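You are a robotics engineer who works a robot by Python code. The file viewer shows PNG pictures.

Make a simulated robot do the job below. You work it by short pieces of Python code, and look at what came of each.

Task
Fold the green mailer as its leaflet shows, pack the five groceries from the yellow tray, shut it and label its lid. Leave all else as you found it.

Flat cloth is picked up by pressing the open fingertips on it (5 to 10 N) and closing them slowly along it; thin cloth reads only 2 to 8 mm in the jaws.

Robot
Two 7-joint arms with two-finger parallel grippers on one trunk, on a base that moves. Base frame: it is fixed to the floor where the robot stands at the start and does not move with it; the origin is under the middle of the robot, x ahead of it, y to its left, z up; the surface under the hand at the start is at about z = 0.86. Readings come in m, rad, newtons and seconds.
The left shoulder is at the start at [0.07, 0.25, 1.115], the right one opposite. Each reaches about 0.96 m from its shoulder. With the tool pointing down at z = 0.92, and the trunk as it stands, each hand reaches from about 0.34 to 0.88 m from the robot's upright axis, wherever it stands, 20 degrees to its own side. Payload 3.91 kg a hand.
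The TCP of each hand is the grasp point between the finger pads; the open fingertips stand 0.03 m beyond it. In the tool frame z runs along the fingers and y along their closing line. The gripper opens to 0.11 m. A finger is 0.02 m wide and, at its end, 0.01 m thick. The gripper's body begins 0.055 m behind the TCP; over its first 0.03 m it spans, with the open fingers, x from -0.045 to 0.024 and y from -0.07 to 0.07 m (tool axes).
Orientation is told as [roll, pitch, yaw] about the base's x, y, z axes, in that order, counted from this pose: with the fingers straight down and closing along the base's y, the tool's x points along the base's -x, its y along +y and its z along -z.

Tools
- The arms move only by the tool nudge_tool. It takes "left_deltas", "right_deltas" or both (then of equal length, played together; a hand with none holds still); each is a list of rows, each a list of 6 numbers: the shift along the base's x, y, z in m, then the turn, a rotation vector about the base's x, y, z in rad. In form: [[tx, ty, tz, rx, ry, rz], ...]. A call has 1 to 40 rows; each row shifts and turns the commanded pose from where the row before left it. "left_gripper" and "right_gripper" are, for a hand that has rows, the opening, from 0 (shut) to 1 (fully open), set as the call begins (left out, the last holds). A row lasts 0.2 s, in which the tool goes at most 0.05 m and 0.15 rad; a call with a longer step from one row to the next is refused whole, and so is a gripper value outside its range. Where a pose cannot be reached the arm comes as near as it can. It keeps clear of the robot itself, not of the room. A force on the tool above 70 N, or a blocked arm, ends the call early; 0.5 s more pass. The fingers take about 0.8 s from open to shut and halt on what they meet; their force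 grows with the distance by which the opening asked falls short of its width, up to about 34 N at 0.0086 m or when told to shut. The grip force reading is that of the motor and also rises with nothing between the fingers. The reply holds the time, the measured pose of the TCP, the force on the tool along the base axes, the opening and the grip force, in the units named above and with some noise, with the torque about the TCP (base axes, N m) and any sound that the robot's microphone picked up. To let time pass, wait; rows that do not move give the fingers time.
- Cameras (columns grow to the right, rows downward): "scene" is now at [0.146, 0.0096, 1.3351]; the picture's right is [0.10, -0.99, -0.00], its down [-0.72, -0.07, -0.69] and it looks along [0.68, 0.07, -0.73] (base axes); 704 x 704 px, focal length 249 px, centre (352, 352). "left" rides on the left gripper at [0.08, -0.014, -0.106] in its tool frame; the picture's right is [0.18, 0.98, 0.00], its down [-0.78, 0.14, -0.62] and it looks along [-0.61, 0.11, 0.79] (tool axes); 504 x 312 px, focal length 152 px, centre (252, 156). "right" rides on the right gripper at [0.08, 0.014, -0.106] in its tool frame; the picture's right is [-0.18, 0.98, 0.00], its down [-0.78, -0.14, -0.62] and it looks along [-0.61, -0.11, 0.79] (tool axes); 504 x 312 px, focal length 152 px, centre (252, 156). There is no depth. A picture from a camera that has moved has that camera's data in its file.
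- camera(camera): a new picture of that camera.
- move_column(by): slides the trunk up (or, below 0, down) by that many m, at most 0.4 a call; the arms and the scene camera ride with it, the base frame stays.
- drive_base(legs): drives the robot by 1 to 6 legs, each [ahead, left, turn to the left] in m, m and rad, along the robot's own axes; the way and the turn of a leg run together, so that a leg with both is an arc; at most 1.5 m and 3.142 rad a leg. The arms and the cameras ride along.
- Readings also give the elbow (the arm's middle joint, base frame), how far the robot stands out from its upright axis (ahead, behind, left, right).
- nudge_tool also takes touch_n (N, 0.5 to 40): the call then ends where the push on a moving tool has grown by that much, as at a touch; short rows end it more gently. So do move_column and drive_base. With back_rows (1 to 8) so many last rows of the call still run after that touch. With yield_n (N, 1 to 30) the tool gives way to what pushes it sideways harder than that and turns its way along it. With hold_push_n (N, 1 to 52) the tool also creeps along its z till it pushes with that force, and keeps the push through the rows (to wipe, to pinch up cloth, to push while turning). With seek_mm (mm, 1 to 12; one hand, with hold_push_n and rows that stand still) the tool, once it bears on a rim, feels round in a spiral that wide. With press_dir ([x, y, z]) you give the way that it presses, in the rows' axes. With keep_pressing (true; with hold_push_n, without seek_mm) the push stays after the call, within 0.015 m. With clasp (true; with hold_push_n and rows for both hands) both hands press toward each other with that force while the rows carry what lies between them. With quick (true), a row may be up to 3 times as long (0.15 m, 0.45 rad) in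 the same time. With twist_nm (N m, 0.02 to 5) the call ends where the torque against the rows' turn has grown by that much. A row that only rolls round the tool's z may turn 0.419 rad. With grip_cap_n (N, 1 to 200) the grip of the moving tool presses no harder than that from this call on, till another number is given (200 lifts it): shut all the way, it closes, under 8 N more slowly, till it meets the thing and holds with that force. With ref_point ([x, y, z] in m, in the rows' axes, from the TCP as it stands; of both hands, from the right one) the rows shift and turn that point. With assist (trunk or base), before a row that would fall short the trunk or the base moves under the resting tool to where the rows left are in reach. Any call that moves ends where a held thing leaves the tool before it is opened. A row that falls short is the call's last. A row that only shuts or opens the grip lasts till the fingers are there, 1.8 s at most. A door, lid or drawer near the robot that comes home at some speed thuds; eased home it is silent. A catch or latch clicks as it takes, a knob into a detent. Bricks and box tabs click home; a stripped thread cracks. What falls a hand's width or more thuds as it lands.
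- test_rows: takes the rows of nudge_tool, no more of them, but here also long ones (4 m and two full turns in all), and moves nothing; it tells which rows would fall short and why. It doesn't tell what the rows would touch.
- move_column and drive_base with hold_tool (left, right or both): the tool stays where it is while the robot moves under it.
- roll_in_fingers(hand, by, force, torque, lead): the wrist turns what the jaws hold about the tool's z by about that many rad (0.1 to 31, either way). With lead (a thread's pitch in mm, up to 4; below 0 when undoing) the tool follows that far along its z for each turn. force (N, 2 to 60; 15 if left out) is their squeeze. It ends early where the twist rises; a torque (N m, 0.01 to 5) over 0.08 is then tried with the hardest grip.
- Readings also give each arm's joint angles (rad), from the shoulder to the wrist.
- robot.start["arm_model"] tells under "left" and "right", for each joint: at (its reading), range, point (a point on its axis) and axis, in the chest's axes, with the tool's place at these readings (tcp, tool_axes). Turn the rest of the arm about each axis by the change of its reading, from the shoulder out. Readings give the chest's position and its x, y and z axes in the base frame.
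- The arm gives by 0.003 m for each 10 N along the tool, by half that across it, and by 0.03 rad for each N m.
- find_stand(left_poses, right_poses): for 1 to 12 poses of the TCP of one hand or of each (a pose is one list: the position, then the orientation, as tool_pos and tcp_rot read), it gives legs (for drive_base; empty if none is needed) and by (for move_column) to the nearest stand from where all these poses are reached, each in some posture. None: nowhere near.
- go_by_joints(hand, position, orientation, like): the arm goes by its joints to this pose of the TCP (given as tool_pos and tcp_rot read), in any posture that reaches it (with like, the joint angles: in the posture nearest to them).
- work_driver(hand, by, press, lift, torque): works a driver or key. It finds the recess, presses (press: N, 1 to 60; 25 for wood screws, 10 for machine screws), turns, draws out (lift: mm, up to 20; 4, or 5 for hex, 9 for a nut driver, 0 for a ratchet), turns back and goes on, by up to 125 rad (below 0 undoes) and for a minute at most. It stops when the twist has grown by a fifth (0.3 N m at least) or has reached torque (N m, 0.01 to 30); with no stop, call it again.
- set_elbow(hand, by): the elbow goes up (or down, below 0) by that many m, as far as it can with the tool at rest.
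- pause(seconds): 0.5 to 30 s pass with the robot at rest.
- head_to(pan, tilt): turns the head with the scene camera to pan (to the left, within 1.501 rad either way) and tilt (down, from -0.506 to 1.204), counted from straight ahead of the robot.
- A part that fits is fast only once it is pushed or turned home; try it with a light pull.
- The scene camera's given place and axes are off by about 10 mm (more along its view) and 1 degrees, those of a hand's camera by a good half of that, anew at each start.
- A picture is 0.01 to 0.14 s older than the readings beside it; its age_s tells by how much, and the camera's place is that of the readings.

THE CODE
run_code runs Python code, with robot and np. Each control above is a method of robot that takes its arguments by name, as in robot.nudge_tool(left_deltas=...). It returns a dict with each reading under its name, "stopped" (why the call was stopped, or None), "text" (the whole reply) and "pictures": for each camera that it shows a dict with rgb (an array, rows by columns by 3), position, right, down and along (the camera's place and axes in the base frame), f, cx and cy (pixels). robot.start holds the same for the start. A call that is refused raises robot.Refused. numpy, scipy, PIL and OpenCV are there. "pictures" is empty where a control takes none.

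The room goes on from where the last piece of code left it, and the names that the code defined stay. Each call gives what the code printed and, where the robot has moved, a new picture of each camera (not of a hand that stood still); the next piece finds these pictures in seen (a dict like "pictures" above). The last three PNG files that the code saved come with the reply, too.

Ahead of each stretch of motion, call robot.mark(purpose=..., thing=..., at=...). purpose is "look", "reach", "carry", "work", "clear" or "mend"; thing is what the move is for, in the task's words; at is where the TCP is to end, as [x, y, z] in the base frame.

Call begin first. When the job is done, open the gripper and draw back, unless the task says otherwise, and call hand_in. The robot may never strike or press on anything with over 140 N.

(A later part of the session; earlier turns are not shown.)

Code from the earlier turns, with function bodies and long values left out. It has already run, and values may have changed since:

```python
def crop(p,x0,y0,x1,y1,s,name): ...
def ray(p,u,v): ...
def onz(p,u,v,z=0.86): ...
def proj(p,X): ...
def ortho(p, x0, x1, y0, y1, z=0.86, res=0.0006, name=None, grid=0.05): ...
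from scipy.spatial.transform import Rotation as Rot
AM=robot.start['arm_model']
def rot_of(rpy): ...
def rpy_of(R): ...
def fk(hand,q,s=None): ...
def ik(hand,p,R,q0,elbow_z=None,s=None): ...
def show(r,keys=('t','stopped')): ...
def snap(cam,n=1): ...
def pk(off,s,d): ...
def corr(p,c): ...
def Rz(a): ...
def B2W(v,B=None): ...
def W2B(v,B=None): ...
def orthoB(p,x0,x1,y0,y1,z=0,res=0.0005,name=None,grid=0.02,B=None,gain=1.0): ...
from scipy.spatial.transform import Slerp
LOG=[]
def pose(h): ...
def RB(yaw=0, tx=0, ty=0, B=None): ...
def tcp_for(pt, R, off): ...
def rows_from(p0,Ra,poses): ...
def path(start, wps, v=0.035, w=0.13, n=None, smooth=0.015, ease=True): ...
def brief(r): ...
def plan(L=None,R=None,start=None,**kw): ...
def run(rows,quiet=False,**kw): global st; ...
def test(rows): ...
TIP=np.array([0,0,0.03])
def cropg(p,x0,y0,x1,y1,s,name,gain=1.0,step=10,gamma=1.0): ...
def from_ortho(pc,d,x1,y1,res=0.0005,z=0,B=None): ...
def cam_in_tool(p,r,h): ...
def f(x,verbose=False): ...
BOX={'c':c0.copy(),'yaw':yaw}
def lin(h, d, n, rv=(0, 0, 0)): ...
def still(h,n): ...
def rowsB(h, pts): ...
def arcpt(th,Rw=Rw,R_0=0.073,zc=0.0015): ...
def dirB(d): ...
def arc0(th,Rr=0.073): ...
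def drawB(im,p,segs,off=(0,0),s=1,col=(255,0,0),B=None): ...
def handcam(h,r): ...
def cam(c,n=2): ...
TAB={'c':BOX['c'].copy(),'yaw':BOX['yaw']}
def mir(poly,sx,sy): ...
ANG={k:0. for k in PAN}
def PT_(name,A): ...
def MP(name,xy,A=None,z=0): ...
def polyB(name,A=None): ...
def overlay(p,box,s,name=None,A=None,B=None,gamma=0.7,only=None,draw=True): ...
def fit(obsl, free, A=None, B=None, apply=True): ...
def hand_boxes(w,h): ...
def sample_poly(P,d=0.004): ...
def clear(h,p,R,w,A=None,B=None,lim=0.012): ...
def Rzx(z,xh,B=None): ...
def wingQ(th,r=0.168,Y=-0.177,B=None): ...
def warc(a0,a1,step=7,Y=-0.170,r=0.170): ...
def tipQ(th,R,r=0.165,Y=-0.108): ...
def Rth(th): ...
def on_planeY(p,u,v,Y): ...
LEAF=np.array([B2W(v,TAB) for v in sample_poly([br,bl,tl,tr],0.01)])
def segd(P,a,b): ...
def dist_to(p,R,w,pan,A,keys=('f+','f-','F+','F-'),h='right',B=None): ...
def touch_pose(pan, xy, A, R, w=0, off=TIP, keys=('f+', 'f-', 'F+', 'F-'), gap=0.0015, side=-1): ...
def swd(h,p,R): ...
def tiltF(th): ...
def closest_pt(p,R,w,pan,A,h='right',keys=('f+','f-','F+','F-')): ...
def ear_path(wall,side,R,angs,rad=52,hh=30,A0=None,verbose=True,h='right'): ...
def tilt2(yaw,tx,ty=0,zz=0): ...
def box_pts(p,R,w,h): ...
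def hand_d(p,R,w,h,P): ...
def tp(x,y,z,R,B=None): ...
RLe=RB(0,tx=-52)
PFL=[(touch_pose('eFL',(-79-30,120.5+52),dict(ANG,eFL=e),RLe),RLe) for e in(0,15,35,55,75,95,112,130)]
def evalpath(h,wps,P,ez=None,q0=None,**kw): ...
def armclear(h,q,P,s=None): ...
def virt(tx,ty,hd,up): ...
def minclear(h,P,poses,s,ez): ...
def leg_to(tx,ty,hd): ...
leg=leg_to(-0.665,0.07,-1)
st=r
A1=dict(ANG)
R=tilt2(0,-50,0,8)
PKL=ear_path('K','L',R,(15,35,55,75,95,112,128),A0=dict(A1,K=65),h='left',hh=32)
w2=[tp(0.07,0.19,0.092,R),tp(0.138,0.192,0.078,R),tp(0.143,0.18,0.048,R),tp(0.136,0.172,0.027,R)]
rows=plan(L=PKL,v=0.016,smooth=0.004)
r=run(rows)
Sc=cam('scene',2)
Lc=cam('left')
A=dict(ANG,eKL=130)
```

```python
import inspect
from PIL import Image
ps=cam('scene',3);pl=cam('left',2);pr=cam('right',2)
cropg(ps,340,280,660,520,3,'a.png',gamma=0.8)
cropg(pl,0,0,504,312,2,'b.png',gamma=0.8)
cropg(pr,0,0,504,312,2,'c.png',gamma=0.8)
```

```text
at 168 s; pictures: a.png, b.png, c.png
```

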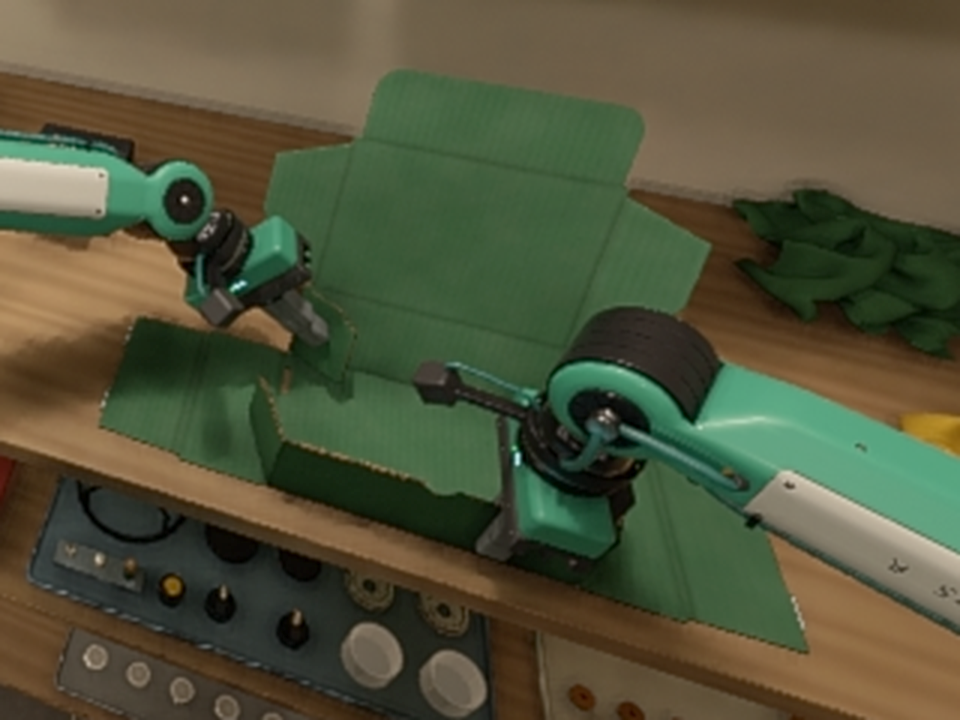

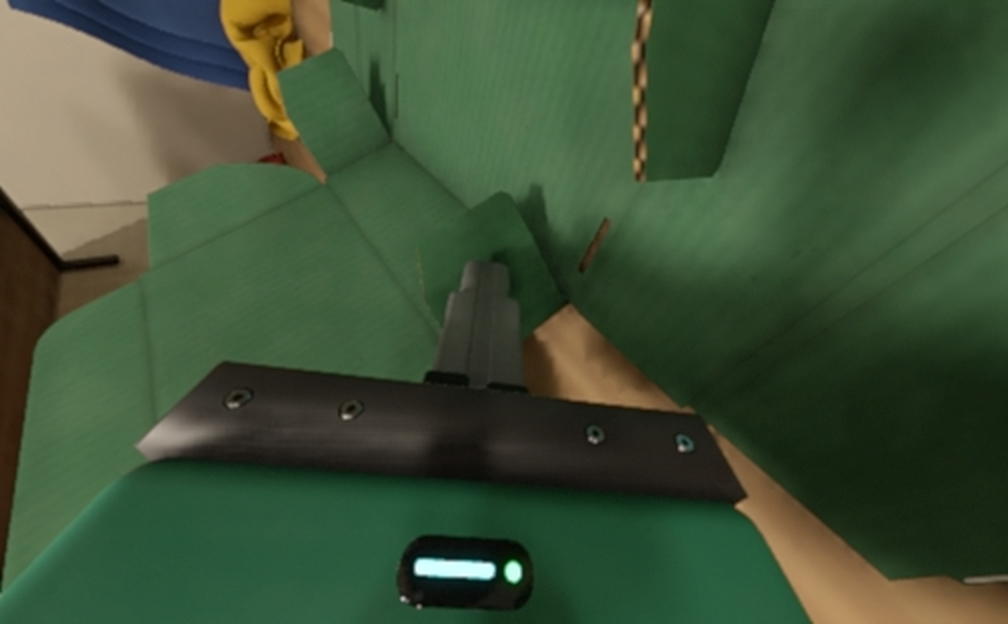

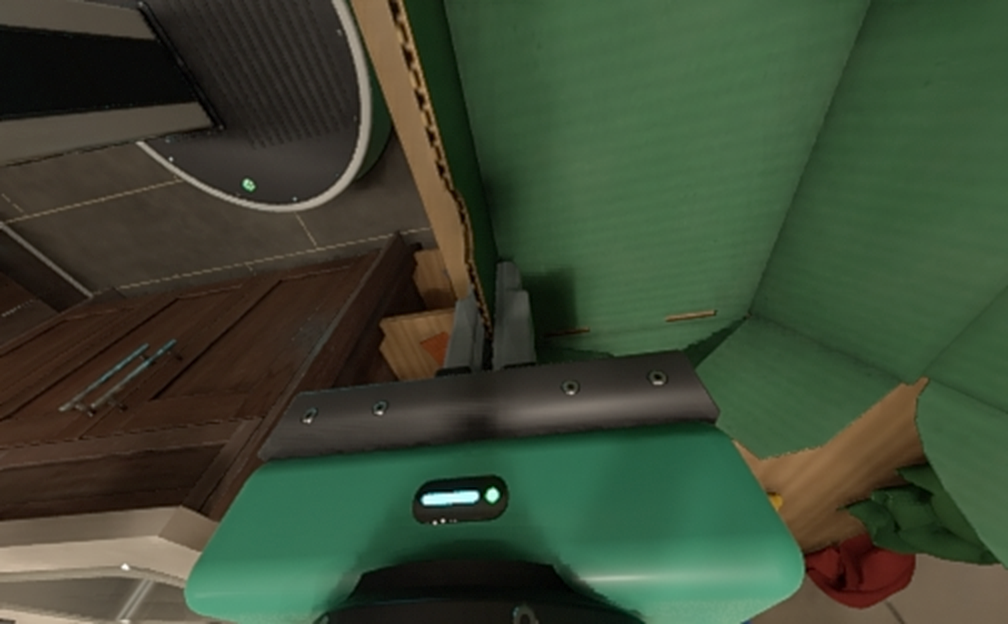

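```python
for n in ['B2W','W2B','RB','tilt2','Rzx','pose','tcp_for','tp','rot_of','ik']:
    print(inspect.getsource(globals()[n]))
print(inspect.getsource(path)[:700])
brief(st)
for r in LOG[-8:]: brief(r)
```

```text
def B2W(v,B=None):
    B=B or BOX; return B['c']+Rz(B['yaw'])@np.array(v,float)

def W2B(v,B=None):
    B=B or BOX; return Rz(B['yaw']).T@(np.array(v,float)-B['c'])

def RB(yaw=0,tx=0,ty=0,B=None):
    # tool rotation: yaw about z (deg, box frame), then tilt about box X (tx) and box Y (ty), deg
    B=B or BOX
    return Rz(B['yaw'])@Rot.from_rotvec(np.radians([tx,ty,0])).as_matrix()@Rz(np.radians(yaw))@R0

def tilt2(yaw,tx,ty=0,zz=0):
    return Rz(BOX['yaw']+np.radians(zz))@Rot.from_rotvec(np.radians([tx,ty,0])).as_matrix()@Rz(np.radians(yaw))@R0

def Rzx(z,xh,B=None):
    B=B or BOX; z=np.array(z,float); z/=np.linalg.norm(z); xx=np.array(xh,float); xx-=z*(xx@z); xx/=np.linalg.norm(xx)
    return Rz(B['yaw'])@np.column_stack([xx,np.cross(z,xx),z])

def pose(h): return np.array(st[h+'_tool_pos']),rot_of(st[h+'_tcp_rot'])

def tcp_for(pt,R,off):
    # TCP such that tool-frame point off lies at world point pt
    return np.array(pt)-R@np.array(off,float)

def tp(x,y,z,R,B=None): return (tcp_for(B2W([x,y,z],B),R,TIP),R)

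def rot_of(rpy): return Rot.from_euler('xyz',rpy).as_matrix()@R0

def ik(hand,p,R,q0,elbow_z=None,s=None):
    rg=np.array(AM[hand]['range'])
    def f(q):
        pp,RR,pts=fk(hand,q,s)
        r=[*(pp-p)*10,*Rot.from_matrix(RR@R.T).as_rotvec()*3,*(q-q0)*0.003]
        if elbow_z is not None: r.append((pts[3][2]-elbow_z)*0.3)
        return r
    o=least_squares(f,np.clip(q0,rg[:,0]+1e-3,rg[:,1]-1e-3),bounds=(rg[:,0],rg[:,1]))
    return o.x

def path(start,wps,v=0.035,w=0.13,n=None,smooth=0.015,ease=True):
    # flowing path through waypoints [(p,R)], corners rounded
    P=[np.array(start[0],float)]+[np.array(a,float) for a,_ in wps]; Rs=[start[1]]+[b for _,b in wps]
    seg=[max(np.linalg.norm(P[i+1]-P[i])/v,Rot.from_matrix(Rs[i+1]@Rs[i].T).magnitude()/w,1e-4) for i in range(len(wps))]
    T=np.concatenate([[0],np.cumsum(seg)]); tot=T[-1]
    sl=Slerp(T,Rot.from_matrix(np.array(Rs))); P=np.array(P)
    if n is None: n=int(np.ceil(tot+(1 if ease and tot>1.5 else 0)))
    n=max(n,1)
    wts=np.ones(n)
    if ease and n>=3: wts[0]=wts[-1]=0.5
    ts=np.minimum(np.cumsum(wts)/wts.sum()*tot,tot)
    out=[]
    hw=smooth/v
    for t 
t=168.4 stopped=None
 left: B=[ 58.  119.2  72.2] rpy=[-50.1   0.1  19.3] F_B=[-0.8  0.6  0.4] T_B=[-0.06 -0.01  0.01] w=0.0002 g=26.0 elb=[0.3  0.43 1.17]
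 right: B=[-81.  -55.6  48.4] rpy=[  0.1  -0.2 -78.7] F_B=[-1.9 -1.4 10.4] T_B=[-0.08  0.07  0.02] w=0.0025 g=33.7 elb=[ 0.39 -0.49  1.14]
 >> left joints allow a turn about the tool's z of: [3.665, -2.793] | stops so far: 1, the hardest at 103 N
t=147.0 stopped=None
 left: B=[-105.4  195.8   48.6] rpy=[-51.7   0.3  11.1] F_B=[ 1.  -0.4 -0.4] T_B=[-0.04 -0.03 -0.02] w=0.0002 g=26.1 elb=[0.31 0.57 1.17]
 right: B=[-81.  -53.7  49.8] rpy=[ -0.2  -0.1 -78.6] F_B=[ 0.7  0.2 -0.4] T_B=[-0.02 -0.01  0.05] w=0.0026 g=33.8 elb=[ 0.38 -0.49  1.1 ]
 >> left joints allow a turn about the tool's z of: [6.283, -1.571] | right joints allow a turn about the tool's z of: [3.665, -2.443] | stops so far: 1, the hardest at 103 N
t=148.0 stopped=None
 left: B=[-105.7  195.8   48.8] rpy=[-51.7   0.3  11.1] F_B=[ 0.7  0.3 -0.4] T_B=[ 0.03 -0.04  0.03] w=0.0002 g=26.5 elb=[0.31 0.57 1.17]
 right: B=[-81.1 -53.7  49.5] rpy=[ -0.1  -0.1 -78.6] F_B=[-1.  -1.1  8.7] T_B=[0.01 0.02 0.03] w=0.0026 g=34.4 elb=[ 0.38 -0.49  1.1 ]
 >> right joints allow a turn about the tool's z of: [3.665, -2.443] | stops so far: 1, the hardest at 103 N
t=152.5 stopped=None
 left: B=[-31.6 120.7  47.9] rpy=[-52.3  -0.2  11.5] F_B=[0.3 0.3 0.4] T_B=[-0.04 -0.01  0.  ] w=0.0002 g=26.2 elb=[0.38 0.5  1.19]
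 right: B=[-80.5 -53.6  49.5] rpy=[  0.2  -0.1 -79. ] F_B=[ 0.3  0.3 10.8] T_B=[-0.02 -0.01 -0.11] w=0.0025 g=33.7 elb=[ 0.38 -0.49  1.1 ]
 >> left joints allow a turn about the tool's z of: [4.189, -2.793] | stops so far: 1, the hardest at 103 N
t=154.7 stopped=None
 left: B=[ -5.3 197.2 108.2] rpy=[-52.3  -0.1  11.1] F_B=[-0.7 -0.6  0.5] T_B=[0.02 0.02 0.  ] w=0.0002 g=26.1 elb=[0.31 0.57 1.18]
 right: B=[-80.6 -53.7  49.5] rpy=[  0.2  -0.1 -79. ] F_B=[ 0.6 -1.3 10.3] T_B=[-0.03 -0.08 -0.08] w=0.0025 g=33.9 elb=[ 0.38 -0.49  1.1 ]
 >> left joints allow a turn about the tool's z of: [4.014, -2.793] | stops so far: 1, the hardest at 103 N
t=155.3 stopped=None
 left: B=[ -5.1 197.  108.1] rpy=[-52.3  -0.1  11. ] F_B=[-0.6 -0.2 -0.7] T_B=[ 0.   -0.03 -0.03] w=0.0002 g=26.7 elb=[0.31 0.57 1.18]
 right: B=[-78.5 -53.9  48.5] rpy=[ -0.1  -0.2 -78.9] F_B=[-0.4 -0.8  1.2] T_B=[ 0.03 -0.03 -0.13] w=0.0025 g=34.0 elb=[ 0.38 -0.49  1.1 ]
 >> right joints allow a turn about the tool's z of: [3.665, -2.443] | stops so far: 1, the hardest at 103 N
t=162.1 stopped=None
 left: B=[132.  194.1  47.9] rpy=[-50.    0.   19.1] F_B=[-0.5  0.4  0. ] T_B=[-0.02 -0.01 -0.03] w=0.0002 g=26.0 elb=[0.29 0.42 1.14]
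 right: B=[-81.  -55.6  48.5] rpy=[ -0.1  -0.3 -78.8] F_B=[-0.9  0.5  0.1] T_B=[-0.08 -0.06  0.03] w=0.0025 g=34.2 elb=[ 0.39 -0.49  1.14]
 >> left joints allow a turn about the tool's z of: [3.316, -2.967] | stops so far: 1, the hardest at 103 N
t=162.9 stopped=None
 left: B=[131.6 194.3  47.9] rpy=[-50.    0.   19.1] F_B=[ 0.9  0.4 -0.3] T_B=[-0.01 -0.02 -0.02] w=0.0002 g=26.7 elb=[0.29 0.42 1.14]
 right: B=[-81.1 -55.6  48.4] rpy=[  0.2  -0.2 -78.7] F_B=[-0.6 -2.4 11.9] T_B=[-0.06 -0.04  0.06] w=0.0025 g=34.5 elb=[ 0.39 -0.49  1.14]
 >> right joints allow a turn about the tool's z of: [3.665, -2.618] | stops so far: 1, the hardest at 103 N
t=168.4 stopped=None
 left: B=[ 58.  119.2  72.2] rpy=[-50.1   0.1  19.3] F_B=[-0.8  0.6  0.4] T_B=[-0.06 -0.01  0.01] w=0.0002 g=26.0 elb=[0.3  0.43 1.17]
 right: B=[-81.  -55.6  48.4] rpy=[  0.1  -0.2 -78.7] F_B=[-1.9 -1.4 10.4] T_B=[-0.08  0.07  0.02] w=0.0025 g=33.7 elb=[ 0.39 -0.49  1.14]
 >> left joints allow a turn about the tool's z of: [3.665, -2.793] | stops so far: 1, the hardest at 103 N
at 168 s; pictures: none, as the robot has not moved
```

```python
ANG['eKL']=70
RL45=tilt2(0,-45,0,0)
pL0,RL0=pose('left')
wL=[tp(0.044,0.125,0.052,RL0),tp(0.034,0.175,0.060,RL0),tp(-0.020,0.285,0.058,RL45),tp(-0.056,0.305,0.030,RL45),tp(-0.058,0.297,0.011,RL45)]
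evalpath('left',wL,LEAF); evalpath('left',wL,LEAF,ez=1.17);evalpath('left',wL,LEAF,ez=1.1)
rowsL=plan(L=wL,v=0.028)
print(len(rowsL['left_deltas']))
# right: lift of the front crease by H with F at given world angle
pR0,RR0=pose('right')
cre0=B2W([-0.081,-0.0556,0.0])
def Rpose(H,Fw):
    a=np.arcsin(H/0.158); c=B2W([-0.081+0.158*(1-np.cos(a)),-0.0556,H])
    Q=Rot.from_rotvec(Rz(BOX['yaw'])@np.array([0,np.radians(Fw-90),0])).as_matrix()
    return c+Q@(pR0-cre0),Q@RR0
for H,Fw in((0,90),(0.04,90),(0,75)): print((W2B(Rpose(H,Fw)[0])*1000).round(1))
test(rowsL)
test(plan(R=[Rpose(0.043,90),Rpose(0.0,75)]))
A2=dict(ANG,base=0)
for p,R in path(pose('left'),wL,v=0.028): print((W2B(p+R@TIP)*1000).round(0),clear('left',p,R,0,ANG,lim=0.01))
```

```text
ez None min upper/fore/hand [0.175 0.033 0.009] elbow z 1.17 1.19 q5 2.12 2.15 q6 -0.76 -0.56 q7 0.36 0.65 err 0.0
ez 1.17 min upper/fore/hand [0.175 0.033 0.009] elbow z 1.17 1.17 q5 2.07 2.12 q6 -0.81 -0.55 q7 0.37 0.65 err 0.0
ez 1.1 min upper/fore/hand [0.161 0.033 0.009] elbow z 1.1 1.1 q5 1.78 1.85 q6 -1.01 -0.75 q7 0.49 0.78 err 0.0
11
[-81.  -55.6  48.4]
[-75.8 -55.6  88.4]
[-93.5 -55.6  46.8]
{'left_deltas': 11} every row is in reach
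{'right_deltas': 5} every row is in reach
[ 54. 108.  53.] {'f+:eKL': 3, 'f-:eKL': 9, 'F+:eKL': -8, 'F-:eKL': -2}
[ 43. 133.  53.] {'f+:eKL': -5, 'f-:eKL': -4, 'F+:eKL': 6, 'F-:eKL': -2}
[ 37. 159.  57.] {'f-:eKL': 7}
[ 29. 185.  60.] {}
[ 16. 211.  59.] {}
[  4. 236.  59.] {}
[ -8. 261.  58.] {}
[-22. 284.  55.] {}
[-41. 297.  42.] {}
[-56. 301.  23.] {}
[-58. 297.  11.] {'f+:table': 6}
at 168 s; pictures: scene
```

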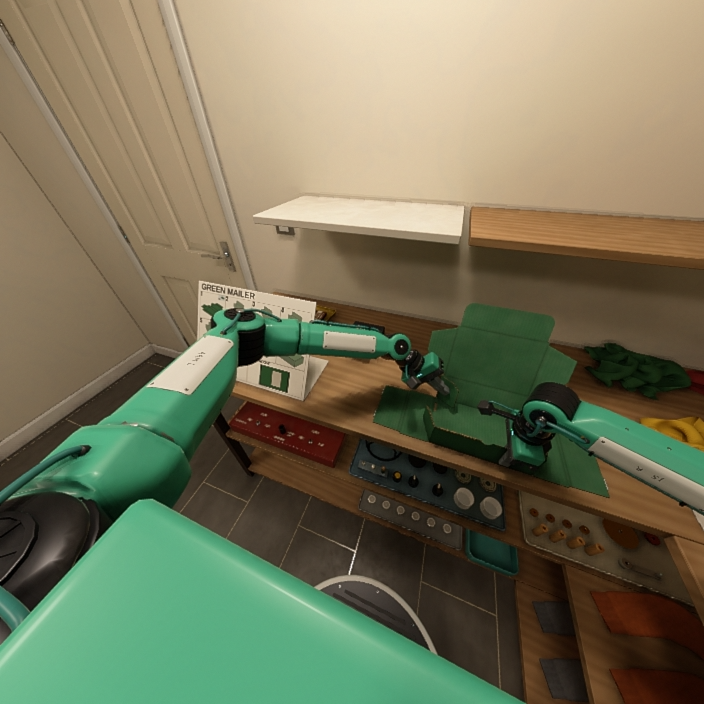

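```python
for al,zz in((45,14),(42,14),(42,20),(38,14)):
    RL45=tilt2(0,-al,0,zz)
    wL=[tp(0.044,0.125,0.052,RL0),tp(0.034,0.175,0.060,RL0),tp(-0.020,0.280,0.060,RL45),tp(-0.054,0.298,0.034,RL45),tp(-0.056,0.296,0.011,RL45)]
    print(al,zz);evalpath('left',wL,LEAF); 
    C=np.array([[a,b,0.03] for a in(-.01,.01) for b in(-.01,.01)])
    print(np.array([W2B(wL[-1][0]+RL45@c)*1000 for c in C]).round(1).tolist())
```

```text
45 14
ez None min upper/fore/hand [0.175 0.062 0.039] elbow z 1.17 1.21 q5 1.94 2.13 q6 -0.58 -0.44 q7 0.6 0.76 err 0.0
[[-44.6, 291.6, 18.1], [-48.0, 305.3, 3.9], [-64.0, 286.7, 18.1], [-67.4, 300.4, 3.9]]
42 14
ez None min upper/fore/hand [0.175 0.068 0.044] elbow z 1.17 1.22 q5 1.87 2.13 q6 -0.58 -0.45 q7 0.6 0.84 err 0.0
[[-44.5, 291.2, 17.7], [-48.1, 305.6, 4.3], [-63.9, 286.4, 17.7], [-67.5, 300.8, 4.3]]
42 20
ez None min upper/fore/hand [0.175 0.072 0.044] elbow z 1.17 1.24 q5 1.7 2.13 q6 -0.58 -0.34 q7 0.6 1.09 err 0.0
[[-44.1, 292.4, 17.7], [-49.1, 306.4, 4.3], [-62.9, 285.6, 17.7], [-67.9, 299.6, 4.3]]
38 14
ez None min upper/fore/hand [0.175 0.073 0.048] elbow z 1.17 1.24 q5 1.79 2.13 q6 -0.58 -0.48 q7 0.6 0.95 err 0.0
[[-44.4, 290.8, 17.2], [-48.2, 306.1, 4.8], [-63.8, 285.9, 17.2], [-67.6, 301.2, 4.8]]
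at 168 s; pictures: none, as the robot has not moved
```

```python
RL45=tilt2(0,-45,0,14)
wL=[tp(0.044,0.125,0.052,RL0),tp(0.034,0.175,0.060,RL0),tp(-0.020,0.280,0.060,RL45),tp(-0.054,0.299,0.034,RL45),tp(-0.056,0.297,0.011,RL45)]
rows=plan(L=wL,v=0.022); n=len(rows['left_deltas']); k=7
Hs=np.linspace(0,0.040,k+1)[1:]
ps=[(Rpose(H,90)[0]+np.array([0,0,0.003*min(1,H/0.01)]),RR0) for H in Hs]
rows['right_deltas']=[[0.]*6]*(n-k)+rows_from(pR0,RR0,ps)
print(n)
robot.mark(purpose='reach',thing='left side wall of the green mailer',at=[float(a) for a in wL[-1][0]])
r=run(rows)
ANG.update(base=-14.7,piv=0.079,F=75.3,K=58)
ps=cam('scene',3);pl=cam('left',2)
overlay(ps,(340,280,660,520),3,'a.png');overlay(pl,(0,0,504,312),2,'b.png')
```

```text
14
t=172.2 stopped=None
 left: B=[-60.6 317.6  31.5] rpy=[-44.7   0.1  25.3] F_B=[-0.3  0.1  0.3] T_B=[-0.02  0.    0.01] w=0.0002 g=26.3 elb=[0.15 0.56 1.2 ]
 right: B=[-74.8 -54.9  88.1] rpy=[ -0.1  -0.2 -78.7] F_B=[ 0.5 -0.1 -0.4] T_B=[ 0.04  0.   -0.01] w=0.0025 g=34.2 elb=[ 0.39 -0.49  1.16]
 >> left joints allow a turn about the tool's z of: [3.84, -2.967] | right joints allow a turn about the tool's z of: [3.665, -2.443] | stops so far: 1, the hardest at 103 N
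at 172 s; pictures: scene, right, left, a.png, b.png
```

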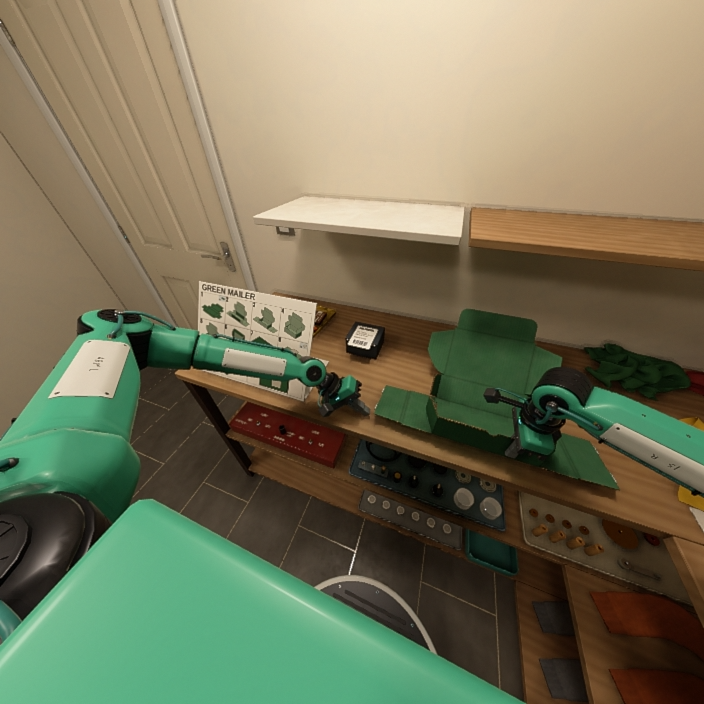

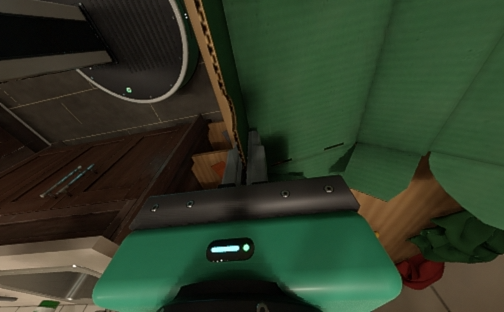

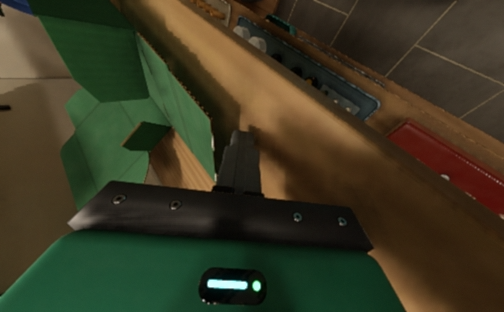

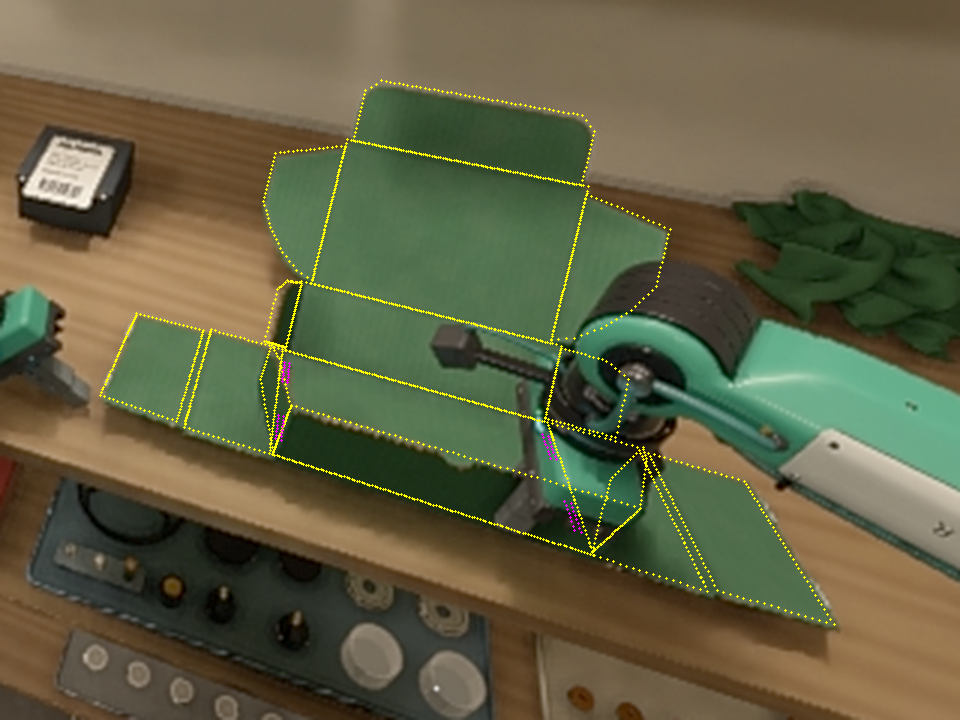

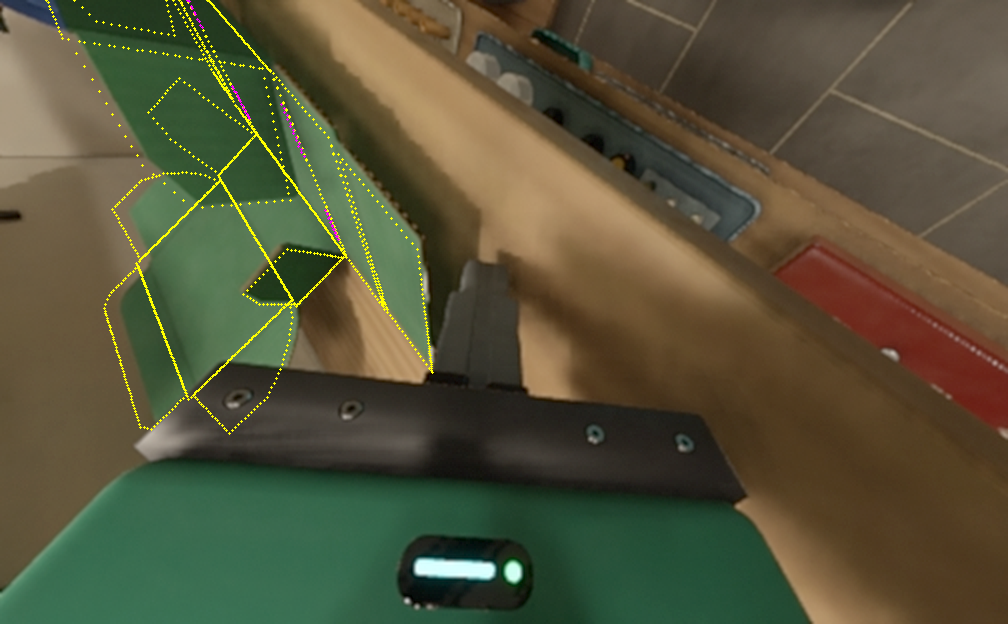

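```python
pL,RL_=pose('left'); pR,RR_=pose('right')
tgtL=tp(-0.054,0.2715,0.011,RL45)
rl=rows_from(pL,RL45,path((pL,RL45),[tgtL],n=3))
k=7
ps_=[Rpose(0.040*(1-s),90-15*s) for s in np.linspace(0,1,k+1)[1:]]
ps_[-1]=(ps_[-1][0]+np.array([0,0,0.001]),ps_[-1][1])
rr=rows_from(Rpose(0.04,90)[0],RR0,ps_)
rows={'left_deltas':rl+[[0.]*6]*k,'right_deltas':[[0.]*6]*3+rr}
robot.mark(purpose='work',thing='left side wall of the green mailer',at=[float(a) for a in tgtL[0]])
r=run(rows)
r=run(still('right',3),hold_push_n=12,press_dir=[0,0,-1],keep_pressing=True)
ANG.update(base=0,F=75,K=60,sL=9,pL=2,iL=2)
ps=cam('scene',3);pl=cam('left',2)
overlay(ps,(340,280,660,520),3,'a.png');overlay(pl,(0,0,504,312),2,'b.png')
```

```text
t=174.6 stopped=None
 left: B=[-60.  292.8  33. ] rpy=[-44.7   0.1  25.3] F_B=[-0.8  0.9  0.1] T_B=[0.   0.   0.03] w=0.0002 g=26.8 elb=[0.17 0.55 1.2 ]
 right: B=[-93.4 -56.6  47.7] rpy=[ 15.1   0.  -79.2] F_B=[ 1.5 -0.1  1.3] T_B=[-0.06  0.   -0.19] w=0.0025 g=34.3 elb=[ 0.37 -0.52  1.13]
 >> left joints allow a turn about the tool's z of: [3.84, -2.967] | right joints allow a turn about the tool's z of: [4.014, -3.142] | stops so far: 1, the hardest at 103 N
t=175.3 stopped=None
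 left: B=[-60.1 292.9  33. ] rpy=[-44.7   0.1  25.3] F_B=[-0.5 -0.2 -0.1] T_B=[0.02 0.01 0.  ] w=0.0002 g=26.5 elb=[0.17 0.55 1.21]
 right: B=[-93.6 -56.4  47.4] rpy=[ 15.3  -0.1 -79.1] F_B=[-0.7 -0.5 12.1] T_B=[-0.17 -0.11 -0.26] w=0.0025 g=34.2 elb=[ 0.37 -0.52  1.13]
 >> right joints allow a turn about the tool's z of: [4.014, -3.142] | stops so far: 1, the hardest at 103 N
at 175 s; pictures: scene, right, left, a.png, b.png
```

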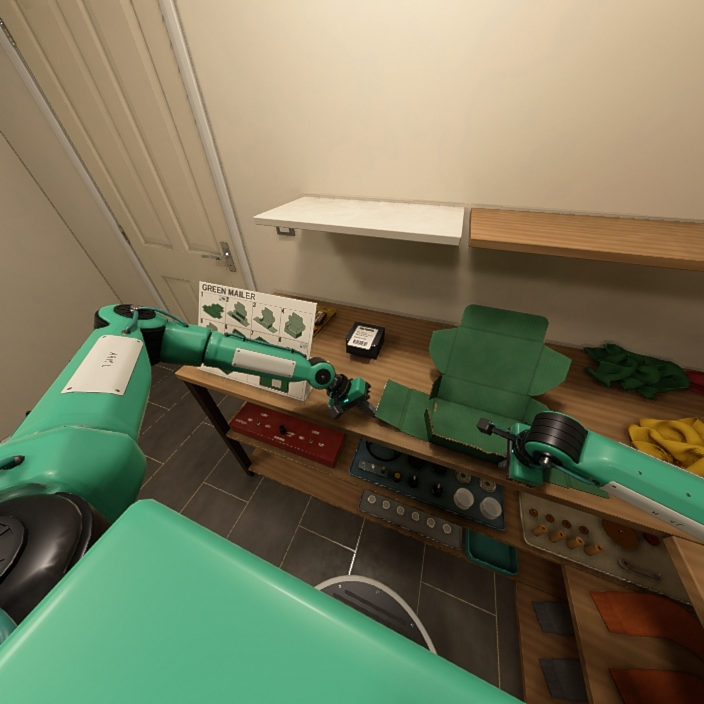

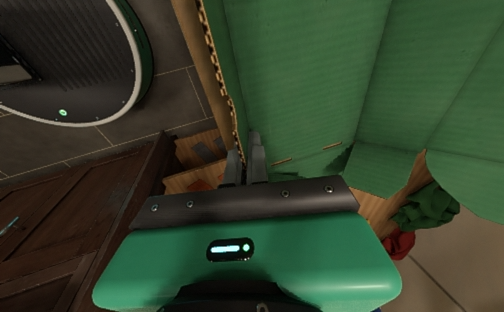

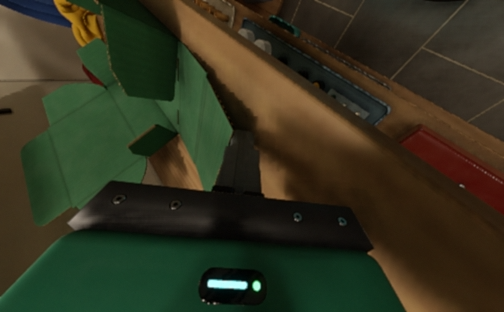

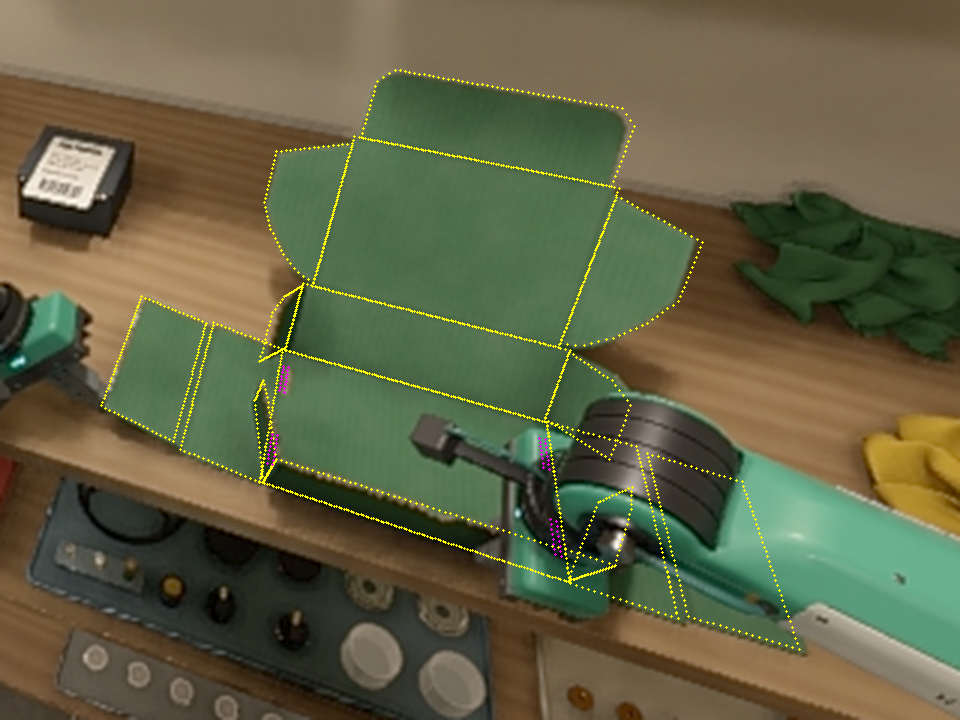

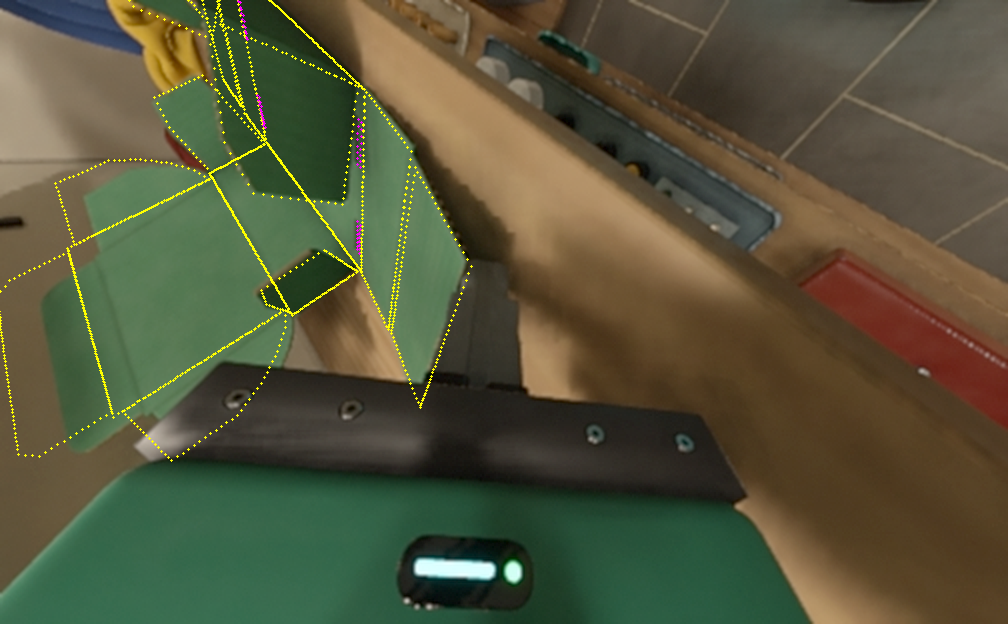

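```python
TOPL=np.array([0,-0.01,0.03])
def arcL(th,r,X): return (tcp_for(B2W([X/1000,(123+r*np.cos(np.radians(th)))/1000,(0.4+r*np.sin(np.radians(th)))/1000]),RL45,TOPL),RL45)
wL=[arcL(t,r_,X) for t,r_,X in((15,142,-54),(25,141,-53),(35,140,-52),(45,139,-50),(55,136,-47),(65,132,-44),(75,127,-41),(85,123,-38),(96,120,-35))]
rows=plan(L=wL,v=0.017,smooth=0.005); print(len(rows['left_deltas']))
evalpath('left',wL,LEAF)
robot.mark(purpose='work',thing='left side wall of the green mailer',at=[float(a) for a in wL[-1][0]])
rows['left_deltas']+=[[0.]*6]*3
r=run(rows); print(r['left_mean force'],r['right_mean force'])
ANG.update(sL=94,pL=3,iL=3,eFL=92,eKL=92,K=56)
ps=cam('scene',3);pl=cam('left',2);pr=cam('right',2)
overlay(ps,(340,280,660,520),3,'a.png');overlay(pl,(0,0,504,312),2,'b.png');overlay(pr,(0,0,504,312),2,'c.png')
```

```text
14
ez None min upper/fore/hand [0.236 0.084 0.061] elbow z 1.21 1.28 q5 1.65 1.88 q6 -0.43 -0.37 q7 0.85 1.45 err 0.0
t=178.8 stopped=None
 left: B=[-40.3 137.  134.3] rpy=[-45.3   0.   25.3] F_B=[-0.8  1.5 -0.8] T_B=[ 0.06  0.01 -0.05] w=0.0002 g=26.8 elb=[0.28 0.46 1.29]
 right: B=[-93.3 -56.3  47.4] rpy=[ 15.4  -0.1 -79.1] F_B=[-0.5  0.4 10.2] T_B=[-0.17 -0.13 -0.25] w=0.0025 g=34.2 elb=[ 0.37 -0.52  1.13]
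 >> left joints allow a turn about the tool's z of: [4.363, -2.443] | stops so far: 1, the hardest at 103 N
[-1.71, 1.03, 0.04] [-0.99, 0.67, 11.61]
at 179 s; pictures: scene, left, a.png, b.png, c.png
```

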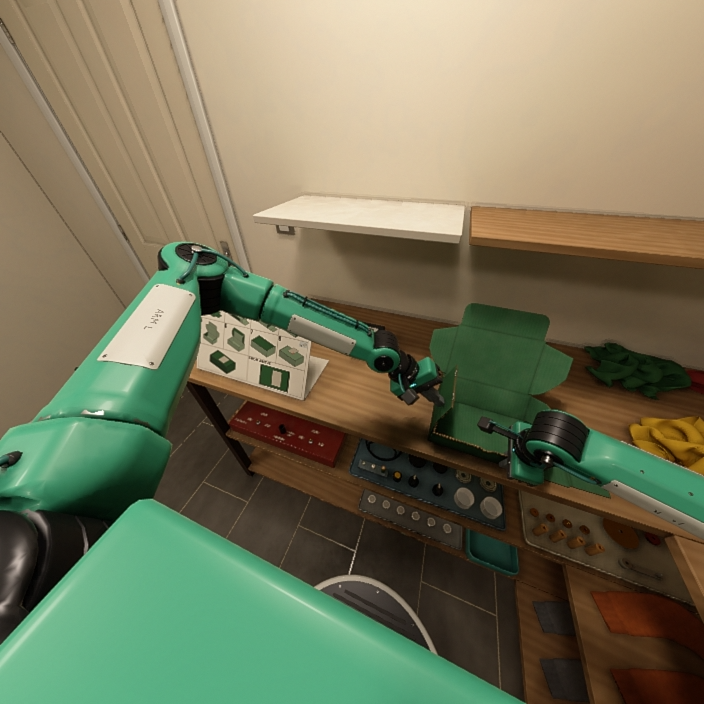

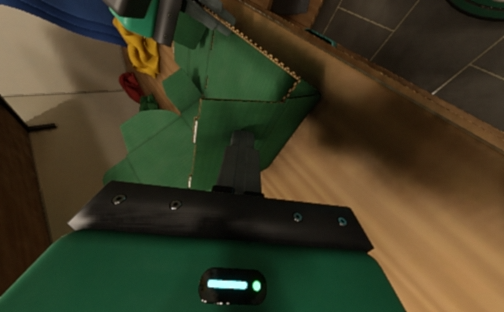

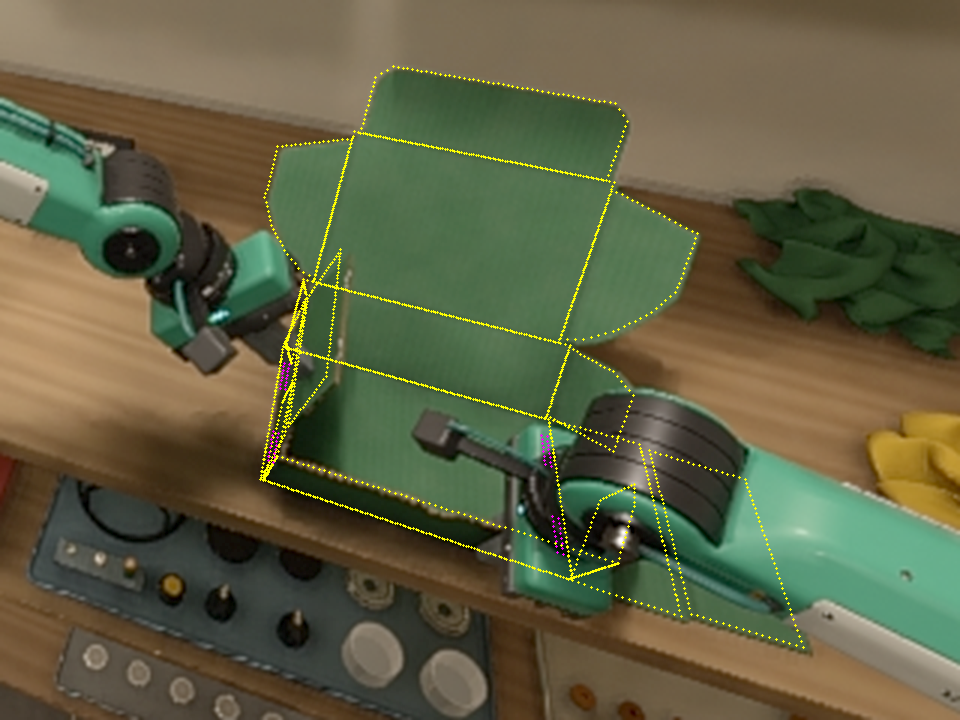

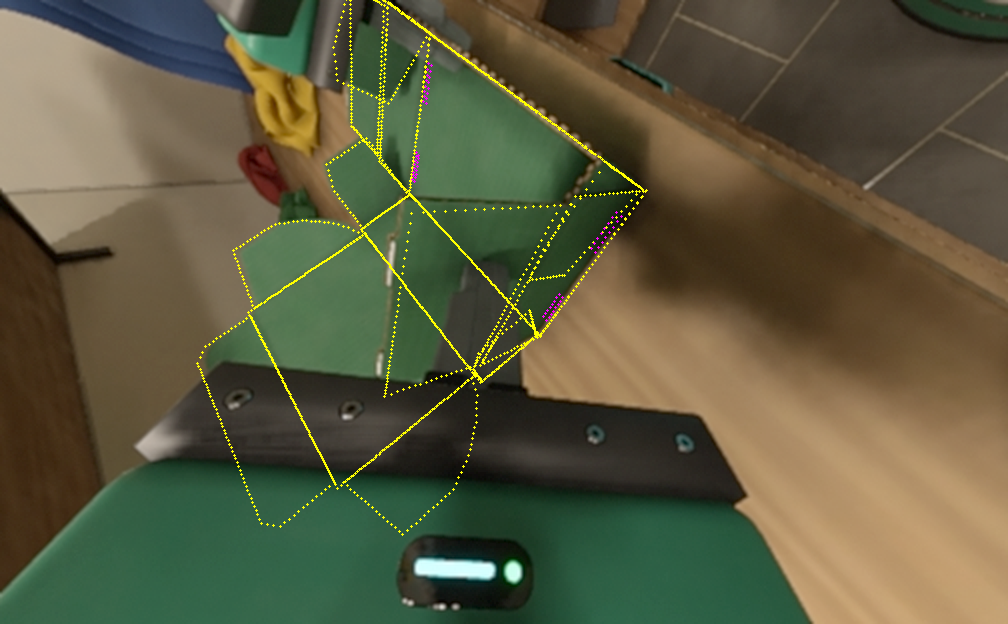

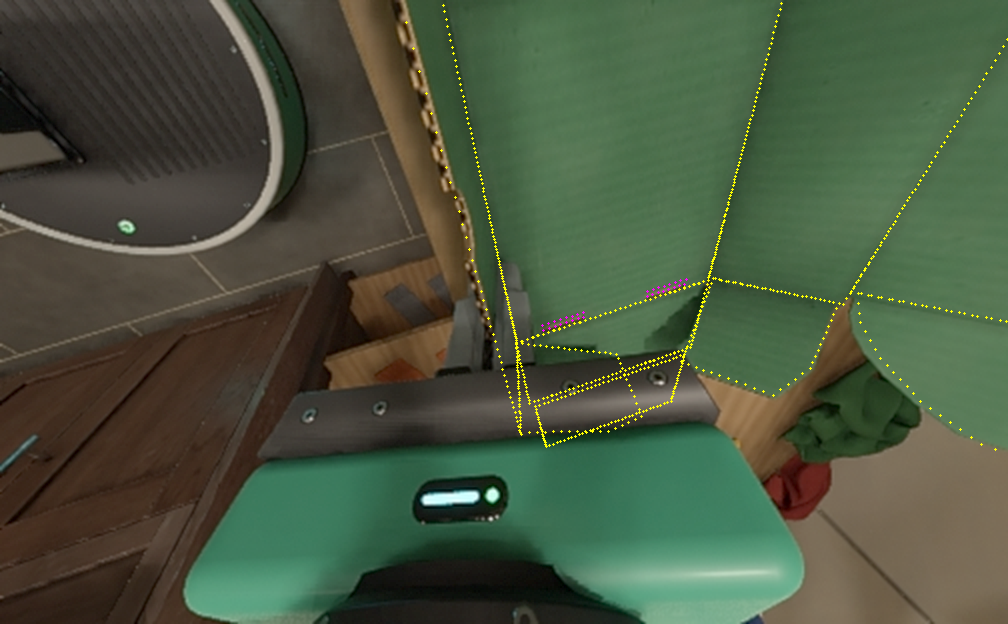

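```python
def lidpinch(K,beta=30,s=142,Y=68,H=0.0,lid=2):
    A=dict(ANG,K=K,lid=lid,base=0); Rn,tn=PT_('lid',A)
    b=np.radians(beta); z=-(np.array([0,1,0])*np.cos(b)+Rn[:,0]*np.sin(b)); R=Rzx(z,Rn[:,0])
    return tcp_for(B2W(MP('lid',(153+s,Y),A)+[0,0,H]),R,TIP),R
for K in(57,64,70,87):
    p,R=lidpinch(K); print(K,(W2B(p,TAB)*1000).round(),'wrist',(W2B(p-R[:,2]*0.19,TAB)*1000).round(),'swd',round(swd('left',p,R),3),clear('left',p,R,0.003,dict(ANG,K=K,sL=55,pL=0,iL=0),lim=0.02))
    q=ik('left',p,R,np.array(st['left_joint angles'])); pp,RR,pts=fk('left',q); print('   q',q.round(2),'err',np.linalg.norm(pp-p).round(4),'elbow',pts[3].round(2),armclear('left',q,LEAF))
print(AM['left']['range'])
for K in(57,64,70):
    test(plan(L=[lidpinch(K)]))
```

```text
57 [142.   6. 197.] wrist [194. 169. 278.] swd 0.808 {'f+:lid': 1, 'f-:lid': 1, 'F+:lid': 1, 'F-:lid': 1, 'f+:tuck': 1, 'f-:tuck': 1, 'F+:tuck': 1, 'F-:tuck': 1, 'f+:wL': 17, 'f-:wL': 17, 'F+:wL': 6, 'F-:wL': 6, 'body:wL': 14}
   q [ 1.42 -0.12 -1.24  0.1   2.32 -1.53  2.04] err 0.0267 elbow [0.37 0.22 1.19] {'upper': np.float64(0.216), 'fore': np.float64(0.152), 'hand': np.float64(0.193)}
64 [117.   6. 210.] wrist [158. 170. 297.] swd 0.772 {'f+:lid': 1, 'f-:lid': 1, 'F+:lid': 1, 'F-:lid': 1, 'f+:tuck': 1, 'f-:tuck': 1, 'F+:tuck': 1, 'F-:tuck': 1, 'f+:wL': 17, 'f-:wL': 17, 'F+:wL': 6, 'F-:wL': 6, 'body:wL': 14}
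   q [ 1.44 -0.12 -1.37  0.11  2.44 -1.52  1.95] err 0.0005 elbow [0.37 0.21 1.2 ] {'upper': np.float64(0.22), 'fore': np.float64(0.158), 'hand': np.float64(0.2)}
70 [ 94.   6. 219.] wrist [127. 170. 309.] swd 0.739 {'f+:lid': 1, 'f-:lid': 1, 'F+:lid': 1, 'F-:lid': 1, 'f+:tuck': 1, 'f-:tuck': 2, 'F+:tuck': 1, 'F-:tuck': 1, 'f+:wL': 17, 'f-:wL': 17, 'F+:wL': 6, 'F-:wL': 6, 'body:wL': 14}
   q [ 1.46  0.14 -1.55  0.68  2.57 -1.21  2.03] err 0.0 elbow [0.35 0.32 1.2 ] {'upper': np.float64(0.168), 'fore': np.float64(0.107), 'hand': np.float64(0.189)}
87 [ 27.   8. 231.] wrist [ 32. 172. 326.] swd 0.645 {'f+:lid': 1, 'f-:lid': 1, 'F+:lid': 1, 'F-:lid': 1, 'f+:tuck': 1, 'f-:tuck': 1, 'F+:tuck': 1, 'F-:tuck': 1, 'f+:wL': 17, 'f-:wL': 17, 'F+:wL': 6, 'F-:wL': 6, 'body:wL': 14}
   q [ 1.53  0.39 -1.66  1.26  2.5  -0.78  2.  ] err 0.0 elbow [0.31 0.41 1.23] {'upper': np.float64(0.188), 'fore': np.float64(0.118), 'hand': np.float64(0.179)}
[[-1.15192, 2.96706], [-0.40143, 2.56563], [-2.56563, 2.56563], [0.03491, 2.51327], [-2.86234, 2.86234], [-2.00713, 2.00713], [-3.00197, 3.00197]]
{'left_deltas': 16} left hand would fall short: row 14, 15, 16 (row 14: the arm is stretched; short by 0.011 m and 0.087 rad; no clear posture reaches the last pose from here; it does with the base 0.1 m ahead and 0.0 to the left; with assist the robot looks for a place from which the rows are in reach)
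{'left_deltas': 15} every row is in reach
{'left_deltas': 15} every row is in reach
at 179 s; pictures: scene
```

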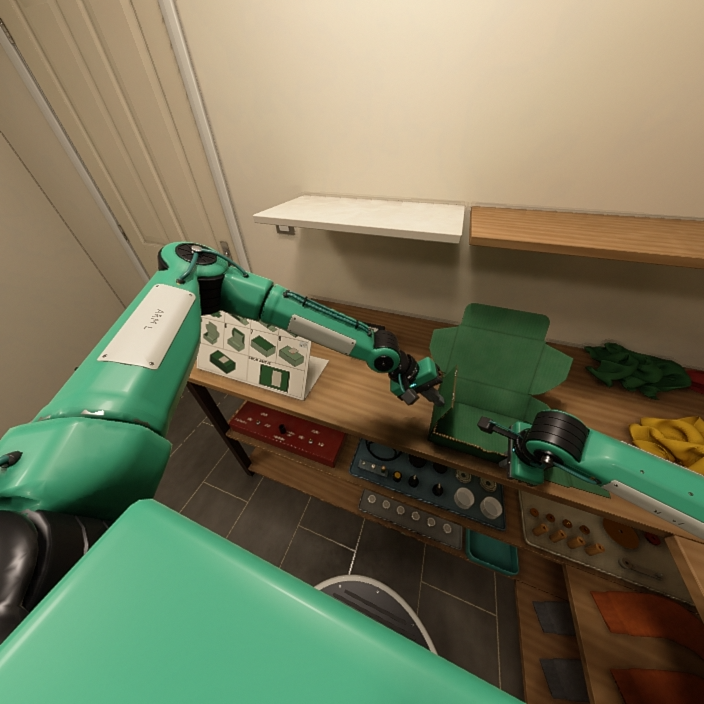

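```python
ANG.update(K=56.5,sL=98,pL=1,iL=1)
Afree=dict(ANG,sL=56,pL=0,iL=0,eFL=75,eKL=70)
def hook(Kh=67,psi=12,gap=0.016,back=0.0,Kreal=56.5):
    p,R=lidpinch(Kh); Rn,tn=PT_('lid',dict(ANG,K=Kreal)); d=Rz(BOX['yaw'])@PT_('lid',dict(ANG,K=Kh))[0][:,0]
    R2=Rot.from_rotvec(d*np.radians(psi)).as_matrix()@R
    far=np.array([0,-0.055,0.03])
    q=B2W(MP('lid',(153+142,68),dict(ANG,K=Kreal))-Rn[:,2]*gap+back*(np.array([0,1,0])*np.cos(0.52)+Rn[:,0]*np.sin(0.52)))
    return tcp_for(q,R2,far),R2
for back in(0,0.03,0.06,0.09):
    p,R=hook(back=back); print(back,(W2B(p)*1000).round(),round(swd('left',p,R),3),clear('left',p,R,0.11,Afree,lim=0.02))
pH,RH=hook(back=0.085)
Rm=Slerp([0,1],Rot.from_matrix([RL45,RH]))(0.25).as_matrix()
w1=[arcL(80,128,-34),arcL(70,150,-30),tp(-0.005,0.205,0.185,Rm)]
s1=w1[-1]
w2=[hook(back=0.085),hook(back=0.0)]
for p,R in path(s1,w2,v=0.03): print((W2B(p)*1000).round(),round(swd('left',p,R),3),clear('left',p,R,0.11,Afree,lim=0.015))
evalpath('left',w1+w2,LEAF)
test(plan(L=w1+w2+[lidpinch(70),lidpinch(70,H=0.04),lidpinch(87)]))
```

```text
0 [158.  82. 210.] 0.72 {'f-:lid': 9, 'F-:lid': 4, 'f-:tuck': 9, 'F-:tuck': 2, 'f-:wL': 20, 'F-:wL': 7, 'body:wL': 11}
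0.03 [166. 108. 222.] 0.722 {'f-:lid': 12, 'F-:lid': 14, 'f-:tuck': 10, 'F-:tuck': 10, 'f-:wL': 14, 'F-:wL': 17}
0.06 [173. 134. 235.] 0.725 {'f-:tuck': 18}
0.09 [181. 160. 248.] 0.729 {}
[  1. 223. 208.] 0.53 {}
[ 18. 217. 211.] 0.551 {}
[ 35. 210. 215.] 0.571 {}
[ 52. 204. 219.] 0.591 {}
[ 69. 198. 222.] 0.611 {}
[ 86. 191. 226.] 0.63 {}
[102. 185. 229.] 0.649 {}
[119. 178. 233.] 0.667 {}
[136. 172. 236.] 0.685 {}
[153. 166. 240.] 0.702 {}
[170. 159. 244.] 0.719 {}
[176. 145. 240.] 0.726 {}
[169. 120. 228.] 0.723 {'f-:tuck': 13}
[162.  95. 216.] 0.721 {'f-:lid': 10, 'F-:lid': 8, 'f-:tuck': 9, 'F-:tuck': 6, 'f-:wL': 11, 'F-:wL': 10}
[158.  82. 210.] 0.72 {'f-:lid': 9, 'F-:lid': 4, 'f-:tuck': 9, 'F-:tuck': 2, 'F-:wL': 7, 'body:wL': 11}
ez None min upper/fore/hand [0.182 0.101 0.104] elbow z 1.24 1.29 q5 1.72 2.77 q6 -1.07 -0.37 q7 1.21 2.17 err 0.0
{'left_deltas': 25} every row is in reach
at 179 s; pictures: scene
```

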